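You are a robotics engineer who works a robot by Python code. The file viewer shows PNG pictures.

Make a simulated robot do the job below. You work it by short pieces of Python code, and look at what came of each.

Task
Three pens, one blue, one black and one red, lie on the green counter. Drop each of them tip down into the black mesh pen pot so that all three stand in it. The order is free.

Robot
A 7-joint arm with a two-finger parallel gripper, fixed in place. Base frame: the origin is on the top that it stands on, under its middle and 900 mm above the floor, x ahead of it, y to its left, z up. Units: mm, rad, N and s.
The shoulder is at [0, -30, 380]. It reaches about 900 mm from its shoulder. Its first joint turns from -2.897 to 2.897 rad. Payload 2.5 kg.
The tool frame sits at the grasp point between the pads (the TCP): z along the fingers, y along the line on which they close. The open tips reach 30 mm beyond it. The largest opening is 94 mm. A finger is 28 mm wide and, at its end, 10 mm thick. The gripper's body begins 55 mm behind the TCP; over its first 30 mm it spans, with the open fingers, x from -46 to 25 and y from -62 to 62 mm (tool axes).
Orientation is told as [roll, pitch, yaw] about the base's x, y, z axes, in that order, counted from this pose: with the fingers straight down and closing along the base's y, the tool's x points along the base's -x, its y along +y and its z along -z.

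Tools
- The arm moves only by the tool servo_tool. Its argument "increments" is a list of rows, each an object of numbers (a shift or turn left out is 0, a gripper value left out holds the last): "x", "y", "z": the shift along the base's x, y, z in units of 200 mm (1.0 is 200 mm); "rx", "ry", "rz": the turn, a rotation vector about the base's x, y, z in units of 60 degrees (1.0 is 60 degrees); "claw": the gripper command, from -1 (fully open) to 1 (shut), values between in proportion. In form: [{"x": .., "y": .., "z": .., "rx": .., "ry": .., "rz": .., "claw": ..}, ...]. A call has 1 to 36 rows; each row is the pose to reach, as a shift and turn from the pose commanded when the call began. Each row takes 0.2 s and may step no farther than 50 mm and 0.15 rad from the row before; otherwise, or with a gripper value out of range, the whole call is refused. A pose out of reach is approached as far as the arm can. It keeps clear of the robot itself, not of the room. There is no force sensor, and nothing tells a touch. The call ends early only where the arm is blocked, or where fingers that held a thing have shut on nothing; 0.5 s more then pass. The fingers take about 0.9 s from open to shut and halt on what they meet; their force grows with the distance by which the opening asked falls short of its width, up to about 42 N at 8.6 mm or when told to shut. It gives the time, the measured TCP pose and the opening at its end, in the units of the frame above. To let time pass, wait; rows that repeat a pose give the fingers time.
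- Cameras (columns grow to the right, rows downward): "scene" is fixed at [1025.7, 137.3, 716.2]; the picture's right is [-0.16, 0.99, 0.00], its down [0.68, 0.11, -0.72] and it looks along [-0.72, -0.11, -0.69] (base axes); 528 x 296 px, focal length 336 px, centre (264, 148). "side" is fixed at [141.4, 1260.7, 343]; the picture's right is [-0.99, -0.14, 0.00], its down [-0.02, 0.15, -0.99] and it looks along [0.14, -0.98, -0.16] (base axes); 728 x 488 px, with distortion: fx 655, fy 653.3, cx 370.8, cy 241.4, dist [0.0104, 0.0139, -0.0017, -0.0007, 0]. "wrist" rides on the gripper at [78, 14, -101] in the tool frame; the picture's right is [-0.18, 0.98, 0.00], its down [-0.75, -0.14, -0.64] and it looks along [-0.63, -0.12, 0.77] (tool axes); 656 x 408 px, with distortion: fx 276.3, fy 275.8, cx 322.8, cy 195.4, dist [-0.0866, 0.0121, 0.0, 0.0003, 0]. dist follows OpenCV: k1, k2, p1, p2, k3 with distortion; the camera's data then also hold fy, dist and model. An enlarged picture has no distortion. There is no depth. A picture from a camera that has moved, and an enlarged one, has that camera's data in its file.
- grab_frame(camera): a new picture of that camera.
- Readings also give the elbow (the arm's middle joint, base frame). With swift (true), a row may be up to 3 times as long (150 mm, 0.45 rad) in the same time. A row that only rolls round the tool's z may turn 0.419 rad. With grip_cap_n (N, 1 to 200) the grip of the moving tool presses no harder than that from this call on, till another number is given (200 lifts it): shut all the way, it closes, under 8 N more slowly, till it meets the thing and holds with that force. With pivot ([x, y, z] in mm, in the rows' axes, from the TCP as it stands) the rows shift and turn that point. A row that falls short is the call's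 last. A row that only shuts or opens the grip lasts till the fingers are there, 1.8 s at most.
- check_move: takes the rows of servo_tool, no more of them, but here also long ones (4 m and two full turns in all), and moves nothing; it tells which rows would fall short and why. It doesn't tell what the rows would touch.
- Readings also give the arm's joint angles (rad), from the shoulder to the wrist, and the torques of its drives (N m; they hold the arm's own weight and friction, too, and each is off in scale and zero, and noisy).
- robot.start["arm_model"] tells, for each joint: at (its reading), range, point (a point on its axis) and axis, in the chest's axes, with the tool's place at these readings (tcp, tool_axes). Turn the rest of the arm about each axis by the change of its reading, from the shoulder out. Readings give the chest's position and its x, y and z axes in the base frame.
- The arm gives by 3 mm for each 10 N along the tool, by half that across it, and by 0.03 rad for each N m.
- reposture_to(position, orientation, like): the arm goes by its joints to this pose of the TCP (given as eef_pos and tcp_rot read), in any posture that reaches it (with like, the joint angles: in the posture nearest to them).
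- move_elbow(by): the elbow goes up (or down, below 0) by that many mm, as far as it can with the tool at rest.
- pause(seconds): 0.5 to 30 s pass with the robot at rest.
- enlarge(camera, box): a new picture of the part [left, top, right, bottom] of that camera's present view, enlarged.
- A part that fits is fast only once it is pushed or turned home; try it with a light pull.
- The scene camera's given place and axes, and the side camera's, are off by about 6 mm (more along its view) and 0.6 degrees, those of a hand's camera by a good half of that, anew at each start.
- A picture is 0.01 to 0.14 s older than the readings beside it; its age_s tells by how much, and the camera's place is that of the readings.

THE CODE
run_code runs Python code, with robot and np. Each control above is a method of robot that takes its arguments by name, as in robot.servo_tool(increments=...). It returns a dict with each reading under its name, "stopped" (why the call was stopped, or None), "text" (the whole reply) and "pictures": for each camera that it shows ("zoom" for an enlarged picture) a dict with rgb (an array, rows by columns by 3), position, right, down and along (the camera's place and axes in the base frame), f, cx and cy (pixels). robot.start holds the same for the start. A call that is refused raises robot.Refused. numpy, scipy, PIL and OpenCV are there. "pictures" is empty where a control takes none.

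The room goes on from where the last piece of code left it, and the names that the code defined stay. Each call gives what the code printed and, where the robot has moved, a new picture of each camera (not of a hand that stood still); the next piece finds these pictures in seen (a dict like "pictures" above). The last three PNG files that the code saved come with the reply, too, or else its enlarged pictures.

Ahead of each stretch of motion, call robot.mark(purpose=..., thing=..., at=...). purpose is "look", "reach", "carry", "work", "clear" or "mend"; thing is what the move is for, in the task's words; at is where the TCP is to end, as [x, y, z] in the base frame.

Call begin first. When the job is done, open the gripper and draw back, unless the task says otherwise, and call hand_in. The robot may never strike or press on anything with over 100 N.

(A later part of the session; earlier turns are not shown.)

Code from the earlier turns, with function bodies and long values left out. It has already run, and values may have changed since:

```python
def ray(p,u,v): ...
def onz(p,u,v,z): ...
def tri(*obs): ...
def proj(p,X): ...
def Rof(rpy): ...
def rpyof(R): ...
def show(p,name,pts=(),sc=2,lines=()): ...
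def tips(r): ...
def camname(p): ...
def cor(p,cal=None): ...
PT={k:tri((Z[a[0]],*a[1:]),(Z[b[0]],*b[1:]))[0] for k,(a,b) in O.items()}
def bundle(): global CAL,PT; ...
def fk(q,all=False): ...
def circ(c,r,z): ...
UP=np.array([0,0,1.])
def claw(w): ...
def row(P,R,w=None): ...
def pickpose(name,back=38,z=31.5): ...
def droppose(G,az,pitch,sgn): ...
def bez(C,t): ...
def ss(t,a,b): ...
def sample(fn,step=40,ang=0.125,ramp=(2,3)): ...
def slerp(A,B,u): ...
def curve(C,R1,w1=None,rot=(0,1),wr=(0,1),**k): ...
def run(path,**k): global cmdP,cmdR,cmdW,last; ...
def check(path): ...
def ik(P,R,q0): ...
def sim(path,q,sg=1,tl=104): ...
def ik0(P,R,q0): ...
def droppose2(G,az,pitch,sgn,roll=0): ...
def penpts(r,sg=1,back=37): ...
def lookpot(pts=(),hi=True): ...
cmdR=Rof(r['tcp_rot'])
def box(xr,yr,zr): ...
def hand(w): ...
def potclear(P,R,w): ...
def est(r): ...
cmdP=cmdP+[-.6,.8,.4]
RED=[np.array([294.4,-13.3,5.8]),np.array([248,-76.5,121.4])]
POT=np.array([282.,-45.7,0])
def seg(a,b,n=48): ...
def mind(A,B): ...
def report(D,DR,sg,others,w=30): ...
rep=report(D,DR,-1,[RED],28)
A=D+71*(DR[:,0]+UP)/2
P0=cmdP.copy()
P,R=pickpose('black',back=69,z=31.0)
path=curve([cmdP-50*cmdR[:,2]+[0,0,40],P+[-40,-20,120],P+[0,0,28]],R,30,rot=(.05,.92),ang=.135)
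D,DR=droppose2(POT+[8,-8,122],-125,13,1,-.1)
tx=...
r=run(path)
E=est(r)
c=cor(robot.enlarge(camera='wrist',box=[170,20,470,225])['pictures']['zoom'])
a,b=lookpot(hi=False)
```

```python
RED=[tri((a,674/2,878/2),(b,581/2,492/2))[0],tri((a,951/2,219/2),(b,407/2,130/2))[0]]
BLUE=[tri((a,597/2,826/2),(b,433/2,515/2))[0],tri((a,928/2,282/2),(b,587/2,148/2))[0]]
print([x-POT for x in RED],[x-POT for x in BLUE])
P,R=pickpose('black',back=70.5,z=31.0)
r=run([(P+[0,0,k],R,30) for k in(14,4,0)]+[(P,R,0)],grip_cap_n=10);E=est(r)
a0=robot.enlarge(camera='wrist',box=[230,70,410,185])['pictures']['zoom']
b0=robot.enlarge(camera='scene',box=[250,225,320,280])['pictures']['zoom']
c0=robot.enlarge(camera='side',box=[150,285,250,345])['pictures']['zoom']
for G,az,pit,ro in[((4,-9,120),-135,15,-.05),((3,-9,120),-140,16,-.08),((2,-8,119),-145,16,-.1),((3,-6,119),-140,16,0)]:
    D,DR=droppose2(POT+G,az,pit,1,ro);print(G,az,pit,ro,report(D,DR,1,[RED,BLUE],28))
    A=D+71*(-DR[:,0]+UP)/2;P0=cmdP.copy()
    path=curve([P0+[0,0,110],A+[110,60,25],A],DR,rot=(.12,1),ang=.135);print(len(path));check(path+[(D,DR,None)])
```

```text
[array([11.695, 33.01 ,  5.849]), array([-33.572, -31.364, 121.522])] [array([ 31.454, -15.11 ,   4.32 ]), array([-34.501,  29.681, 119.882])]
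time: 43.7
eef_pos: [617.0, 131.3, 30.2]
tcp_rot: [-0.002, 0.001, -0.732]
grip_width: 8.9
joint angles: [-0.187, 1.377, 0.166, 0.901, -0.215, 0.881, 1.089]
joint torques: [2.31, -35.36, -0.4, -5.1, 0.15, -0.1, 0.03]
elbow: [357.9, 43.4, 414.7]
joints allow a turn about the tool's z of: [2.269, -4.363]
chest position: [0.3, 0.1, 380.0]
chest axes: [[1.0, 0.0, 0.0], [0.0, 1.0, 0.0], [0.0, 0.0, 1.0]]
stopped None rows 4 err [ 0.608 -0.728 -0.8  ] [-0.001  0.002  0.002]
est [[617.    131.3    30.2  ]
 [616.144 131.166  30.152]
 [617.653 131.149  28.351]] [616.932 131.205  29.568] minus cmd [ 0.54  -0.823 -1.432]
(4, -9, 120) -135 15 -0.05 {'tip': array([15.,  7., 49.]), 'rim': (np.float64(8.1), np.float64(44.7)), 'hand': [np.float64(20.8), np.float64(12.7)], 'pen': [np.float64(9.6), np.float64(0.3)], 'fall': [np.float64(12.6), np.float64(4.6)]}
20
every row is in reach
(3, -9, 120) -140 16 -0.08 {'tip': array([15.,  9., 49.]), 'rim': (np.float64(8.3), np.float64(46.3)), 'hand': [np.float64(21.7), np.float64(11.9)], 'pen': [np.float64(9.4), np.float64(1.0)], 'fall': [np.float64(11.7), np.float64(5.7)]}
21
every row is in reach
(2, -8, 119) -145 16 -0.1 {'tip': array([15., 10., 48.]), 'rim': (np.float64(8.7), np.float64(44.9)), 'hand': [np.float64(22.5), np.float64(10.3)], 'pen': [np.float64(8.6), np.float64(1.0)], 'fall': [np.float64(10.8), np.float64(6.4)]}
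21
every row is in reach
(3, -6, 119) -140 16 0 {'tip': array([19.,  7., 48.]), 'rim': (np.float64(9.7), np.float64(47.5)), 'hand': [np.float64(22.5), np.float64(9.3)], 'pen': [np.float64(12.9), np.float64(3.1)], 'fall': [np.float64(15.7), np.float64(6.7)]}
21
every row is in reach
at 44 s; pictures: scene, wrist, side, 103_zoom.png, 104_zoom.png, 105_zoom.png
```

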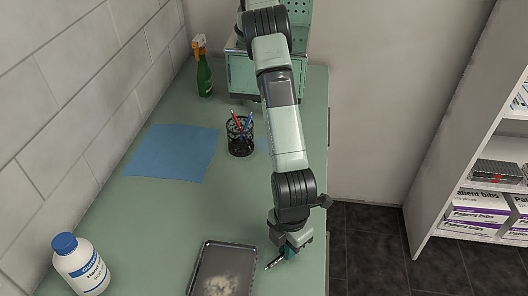

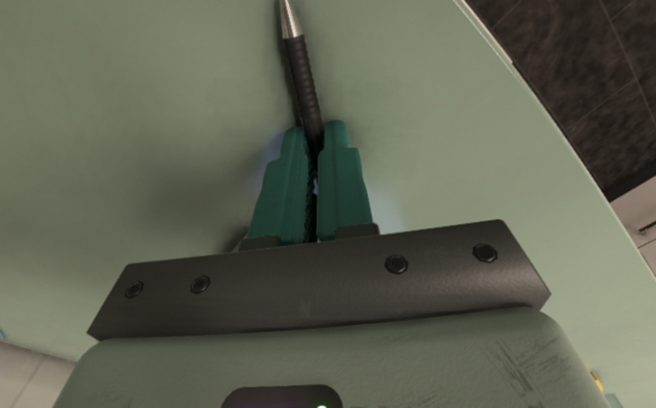

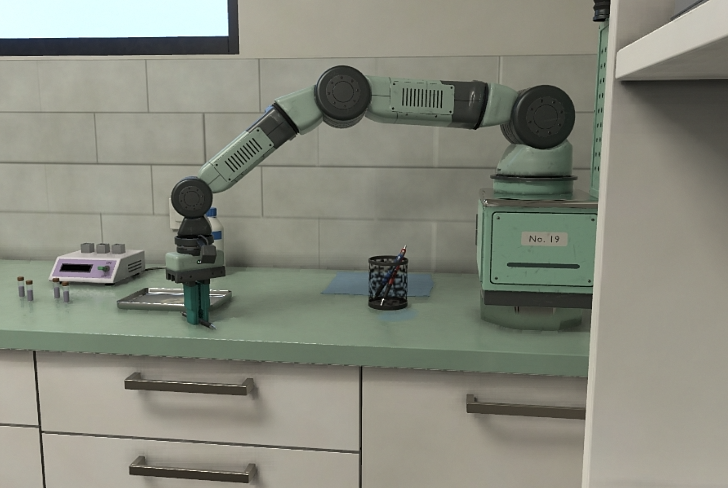

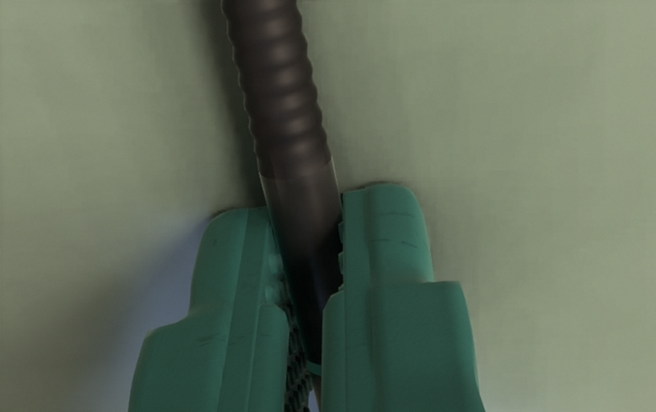

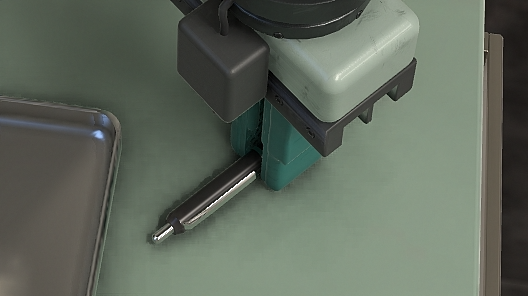

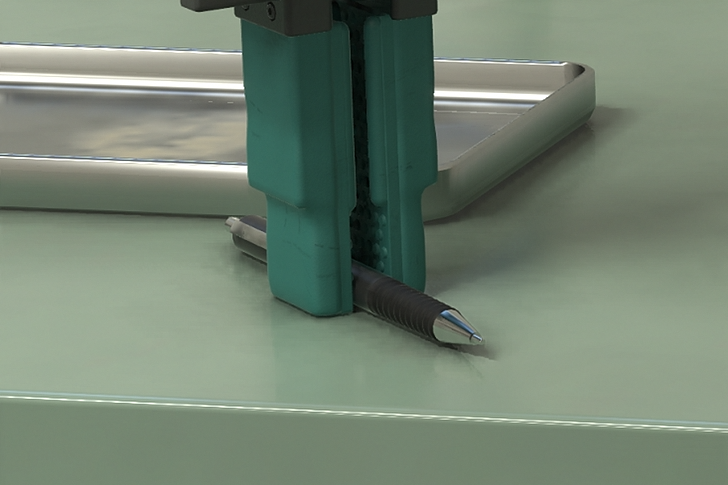

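```python
D,DR=droppose2(POT+[7,-4,120],-142,16,1,-.04);rep=report(D,DR,1,[RED,BLUE],28);print(rep)
assert rep['rim'][0]>6 and min(rep['hand'])>7
A=D+69*(-DR[:,0]+UP)/2;P0=cmdP.copy()
path=curve([P0+[0,0,110],A+[110,60,25],A],DR,rot=(.12,1),ang=.135)
tx=robot.check_move(increments=[row(*p) for p in path+[(D,DR,None)]])['text'];print(tx);assert 'every row' in tx
robot.mark(purpose='carry',thing='black pen',at=D.tolist())
r=run(path);E=est(r)
a,b=lookpot(penpts(r,1,70)+RED+BLUE)
```

```text
{'tip': array([22., 11., 49.]), 'rim': (np.float64(9.5), np.float64(47.3)), 'hand': [np.float64(27.2), np.float64(11.9)], 'pen': [np.float64(15.1), np.float64(7.4)], 'fall': [np.float64(15.7), np.float64(11.2)]}
every row is in reach
time: 48.4
eef_pos: [301.4, -41.7, 193.0]
tcp_rot: [-0.145, -1.291, -2.328]
grip_width: 8.9
joint angles: [-0.646, 1.105, -0.545, 1.803, -0.112, 1.492, 2.566]
joint torques: [1.59, -26.11, -4.78, -2.29, -0.39, 1.04, 0.07]
elbow: [283.8, 159.9, 515.4]
joints allow a turn about the tool's z of: [1.396, -6.283]
chest position: [0.3, 0.1, 380.0]
chest axes: [[1.0, 0.0, 0.0], [0.0, 1.0, 0.0], [0.0, 0.0, 1.0]]
stopped None rows 21 err [-0.278 -0.154 -1.666] [-0.     0.003 -0.   ]
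est [[301.4   -41.7   193.   ]
 [301.789 -41.358 194.742]
 [301.303 -41.139 194.047]] [301.497 -41.399 193.93 ] minus cmd [-0.18   0.147 -0.736]
at 48 s; pictures: scene, wrist, side, a.png, b.png
```

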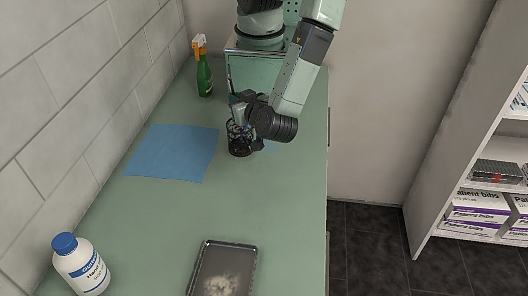

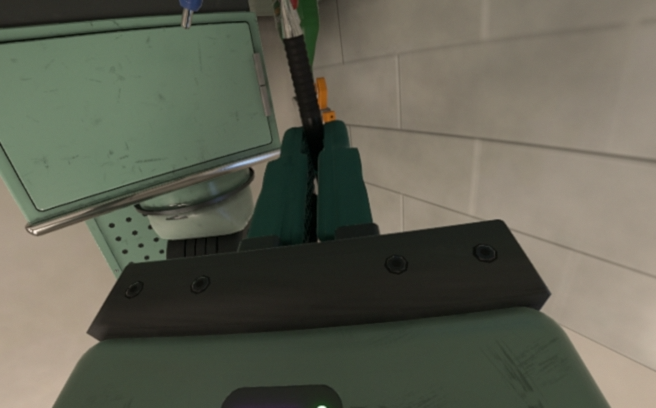

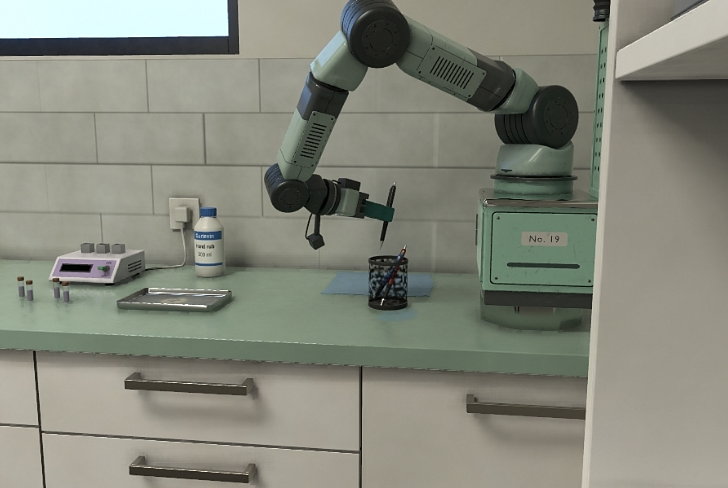

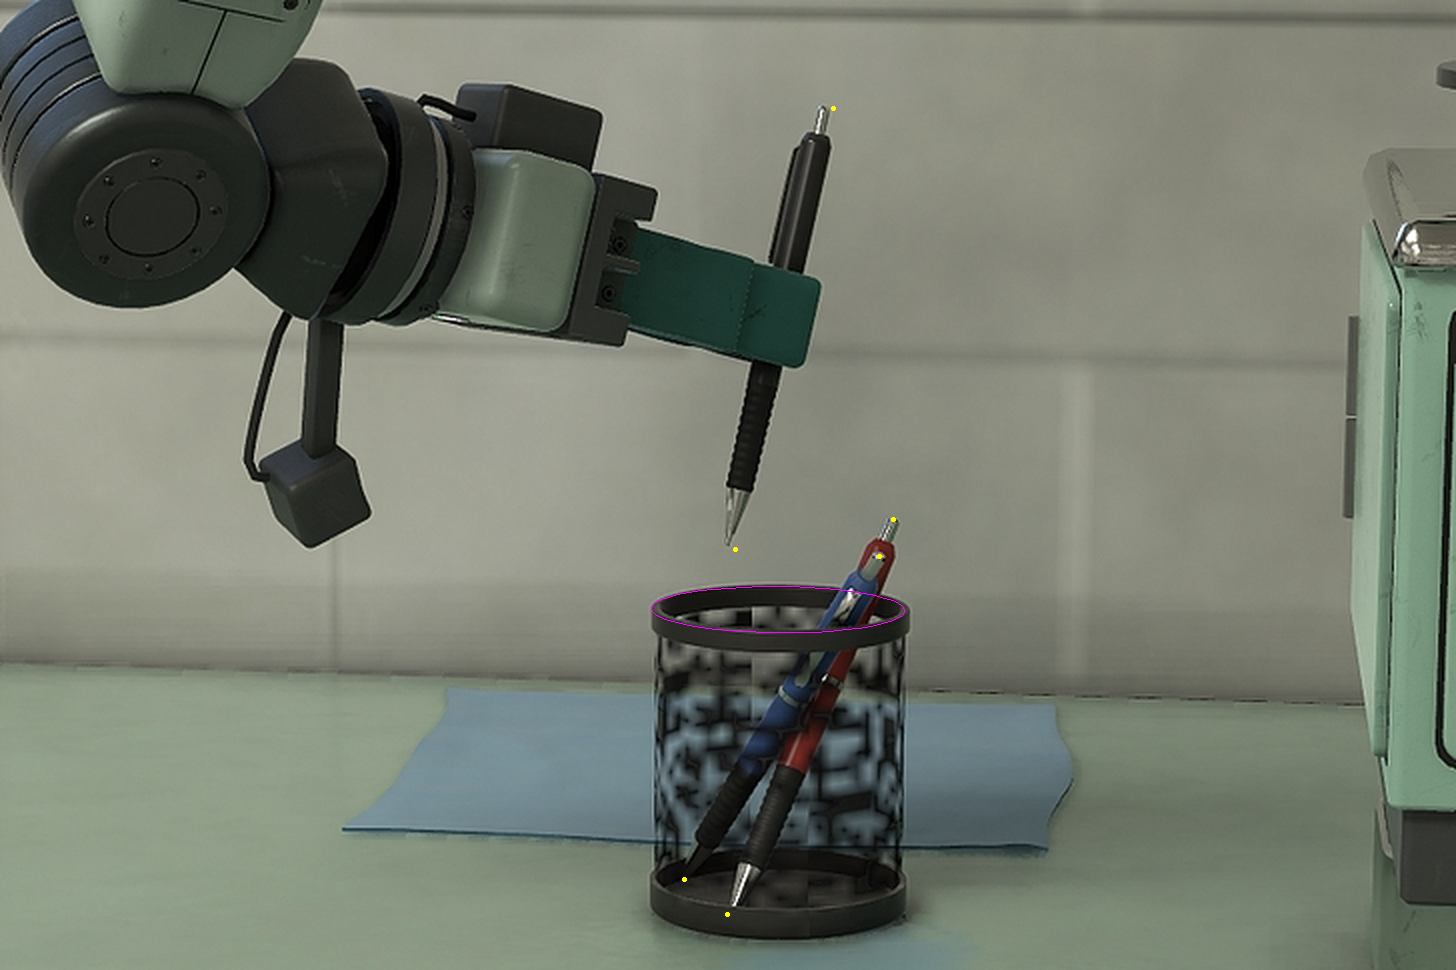

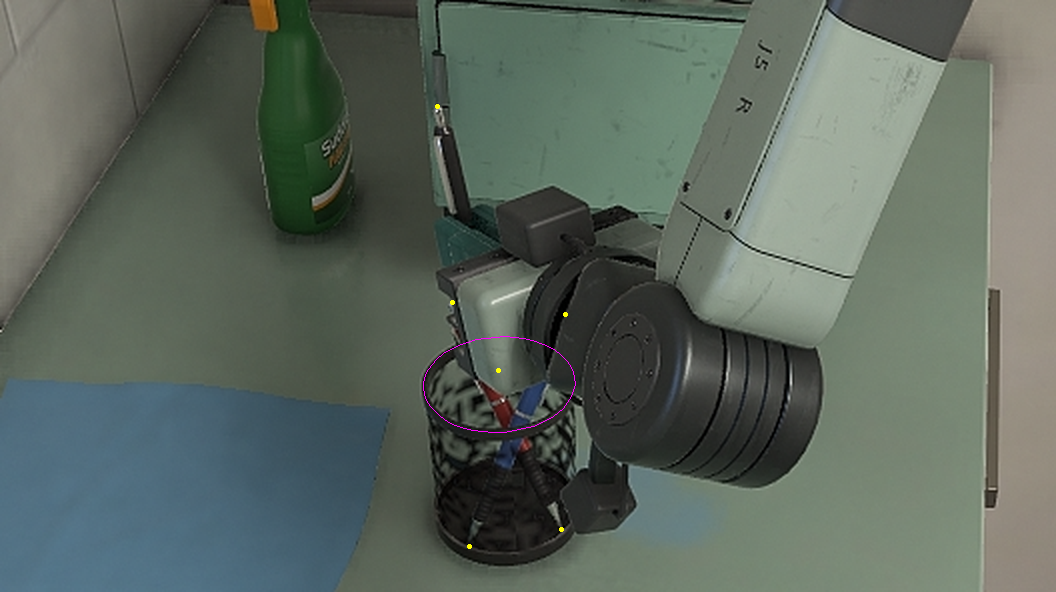

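```python
D=D+[-2,-.5,0]
robot.mark(purpose='carry',thing='black pen',at=D.tolist())
r=run([(D+(A-D)*k,DR,None) for k in(.84,.54,.26,.08,0)])
assert r['stopped'] is None
robot.mark(purpose='clear',thing='black pen',at=D.tolist())
r=run([(D,DR,28)])
a,b=lookpot(hi=False)
```

```text
time: 49.6
eef_pos: [306.3, -36.1, 126.2]
tcp_rot: [-0.131, -1.287, -2.34]
grip_width: 8.9
joint angles: [-0.62, 1.267, -0.501, 1.691, -0.047, 1.449, 2.595]
joint torques: [1.79, -27.7, -4.16, -2.0, -0.32, 1.05, 0.09]
elbow: [303.1, 162.8, 456.3]
joints allow a turn about the tool's z of: [1.222, -6.283]
chest position: [0.3, 0.1, 380.0]
chest axes: [[1.0, 0.0, 0.0], [0.0, 1.0, 0.0], [0.0, 0.0, 1.0]]
stopped None rows 5 err [-0.016 -0.991 -0.829] [-0.    -0.003  0.001]
time: 50.4
eef_pos: [306.3, -35.9, 126.2]
tcp_rot: [-0.131, -1.287, -2.34]
grip_width: 28.0
joint angles: [-0.62, 1.267, -0.501, 1.691, -0.047, 1.449, 2.595]
joint torques: [2.02, -27.52, -4.39, -1.43, -0.43, 1.0, 0.09]
elbow: [303.1, 162.8, 456.3]
joints allow a turn about the tool's z of: [1.222, -6.283]
chest position: [0.3, 0.1, 380.0]
chest axes: [[1.0, 0.0, 0.0], [0.0, 1.0, 0.0], [0.0, 0.0, 1.0]]
stopped None rows 1 err [-0.016 -0.791 -0.829] [-0.    -0.003  0.001]
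at 50 s; pictures: scene, wrist, side, a.png, b.png
```

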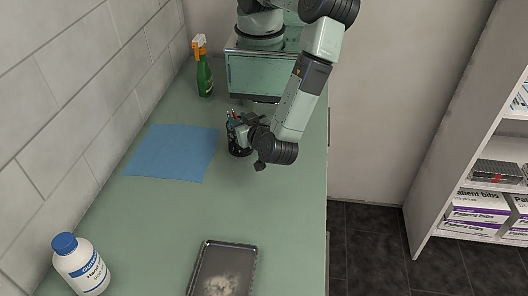

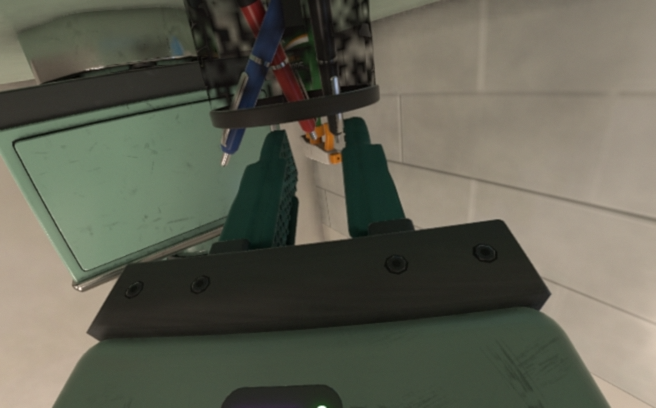

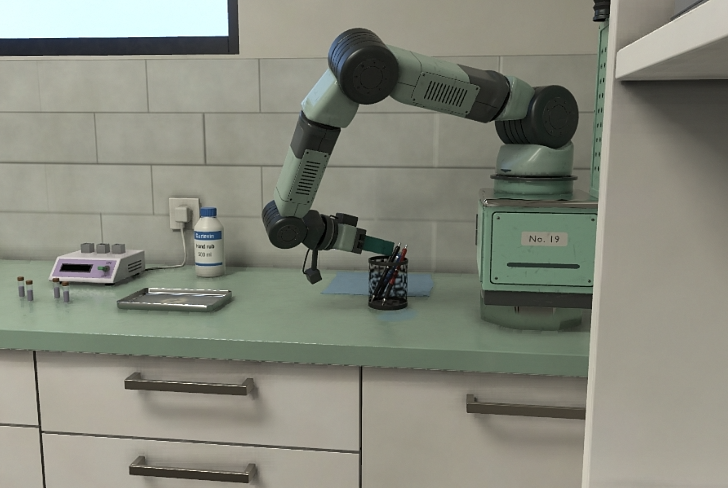

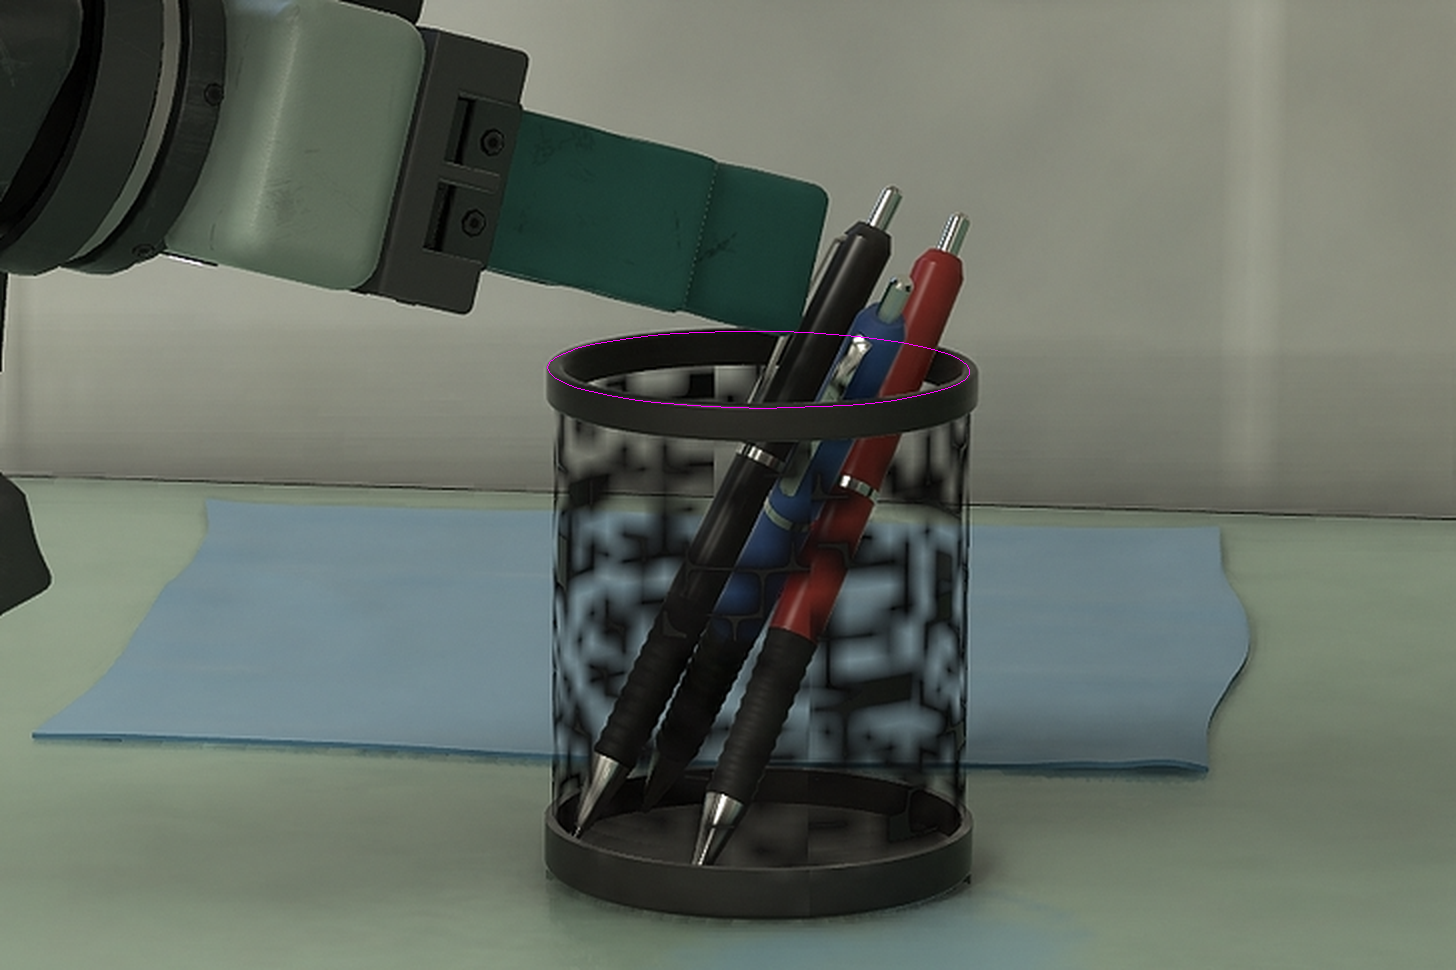

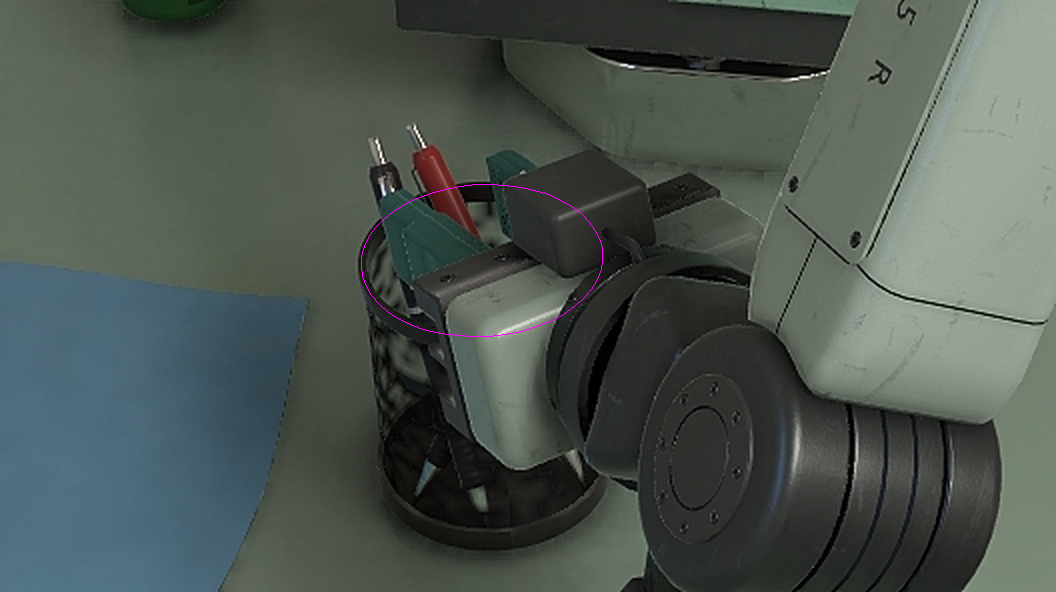

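```python
F=cmdP-110*cmdR[:,2]+[0,0,70]
path=curve([cmdP-50*cmdR[:,2]+[0,0,20],F],cmdR.copy(),94,wr=(.35,1),step=35)
print([float(potclear(*p)[0]) for p in path])
tx=robot.check_move(increments=[row(*p) for p in path])['text'];print(tx);assert 'every row' in tx
robot.mark(purpose='clear',thing='black mesh pen pot',at=F.tolist())
r=run(path)
a,b=lookpot(hi=False)
```

```text
[15.2, 27.2, 51.4, 82.7, 107.8, 124.2, 132.1]
every row is in reach
time: 52.3
eef_pos: [389.7, 29.1, 227.1]
tcp_rot: [-0.139, -1.285, -2.332]
grip_width: 93.2
joint angles: [-0.639, 1.175, -0.541, 1.374, -0.084, 1.85, 2.531]
joint torques: [2.33, -29.9, -4.25, -3.56, -0.47, 0.97, 0.01]
elbow: [291.6, 163.3, 489.9]
joints allow a turn about the tool's z of: [1.222, -5.934]
chest position: [0.3, 0.1, 380.0]
chest axes: [[1.0, 0.0, 0.0], [0.0, 1.0, 0.0], [0.0, 0.0, 1.0]]
stopped None rows 7 err [ 0.061 -0.89  -0.249] [ 0.003 -0.003  0.002]
at 52 s; pictures: scene, wrist, side, a.png, b.png
```

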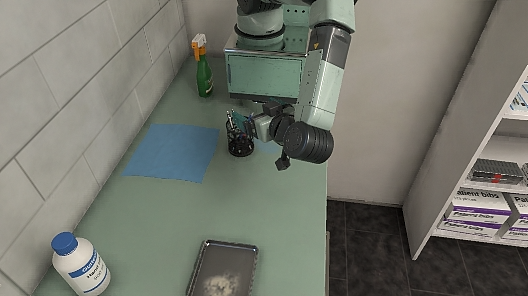

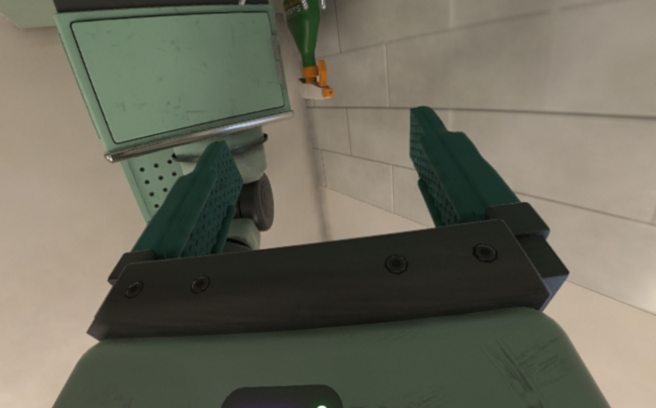

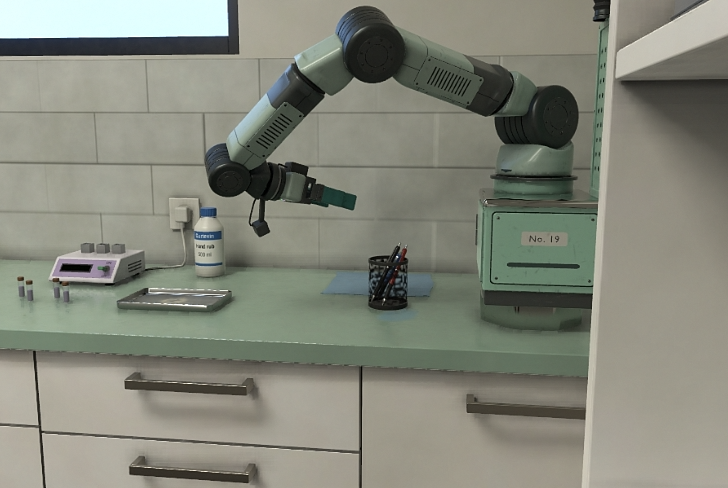

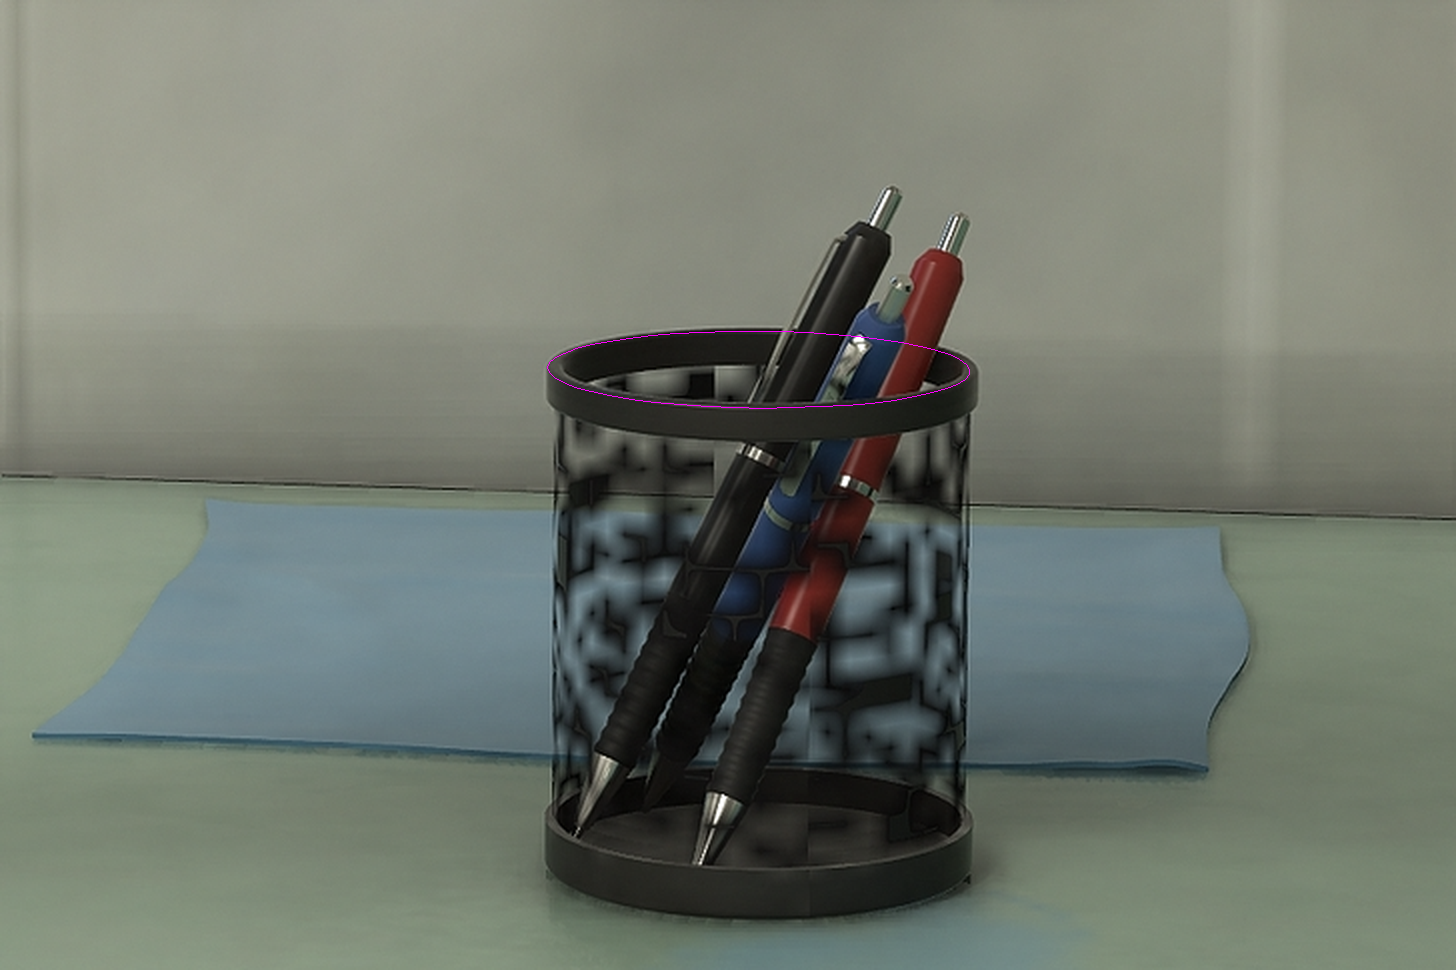

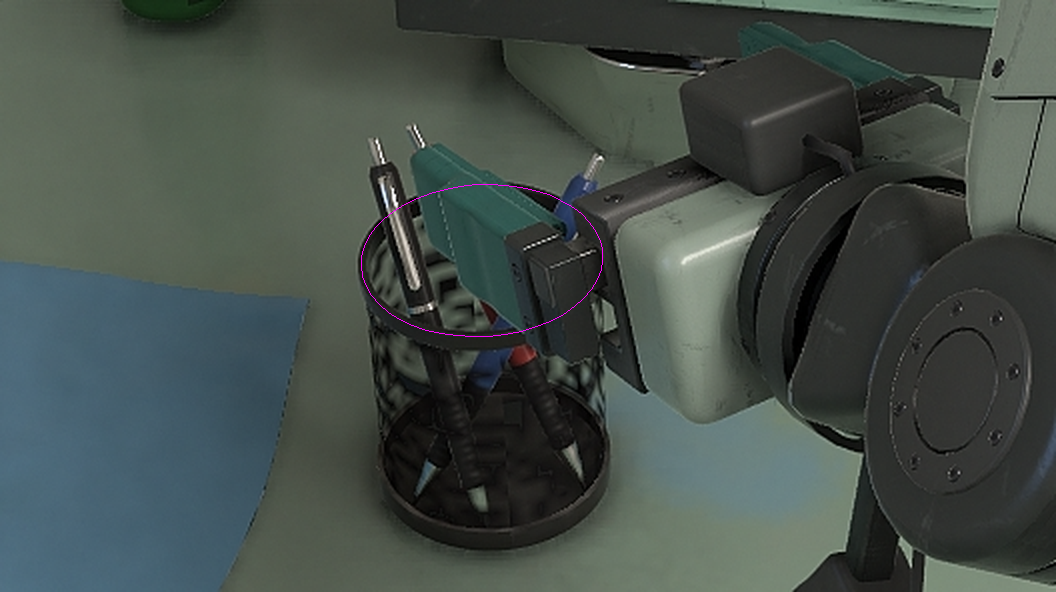

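Request:
hand_in()

```text
Handed in.
```

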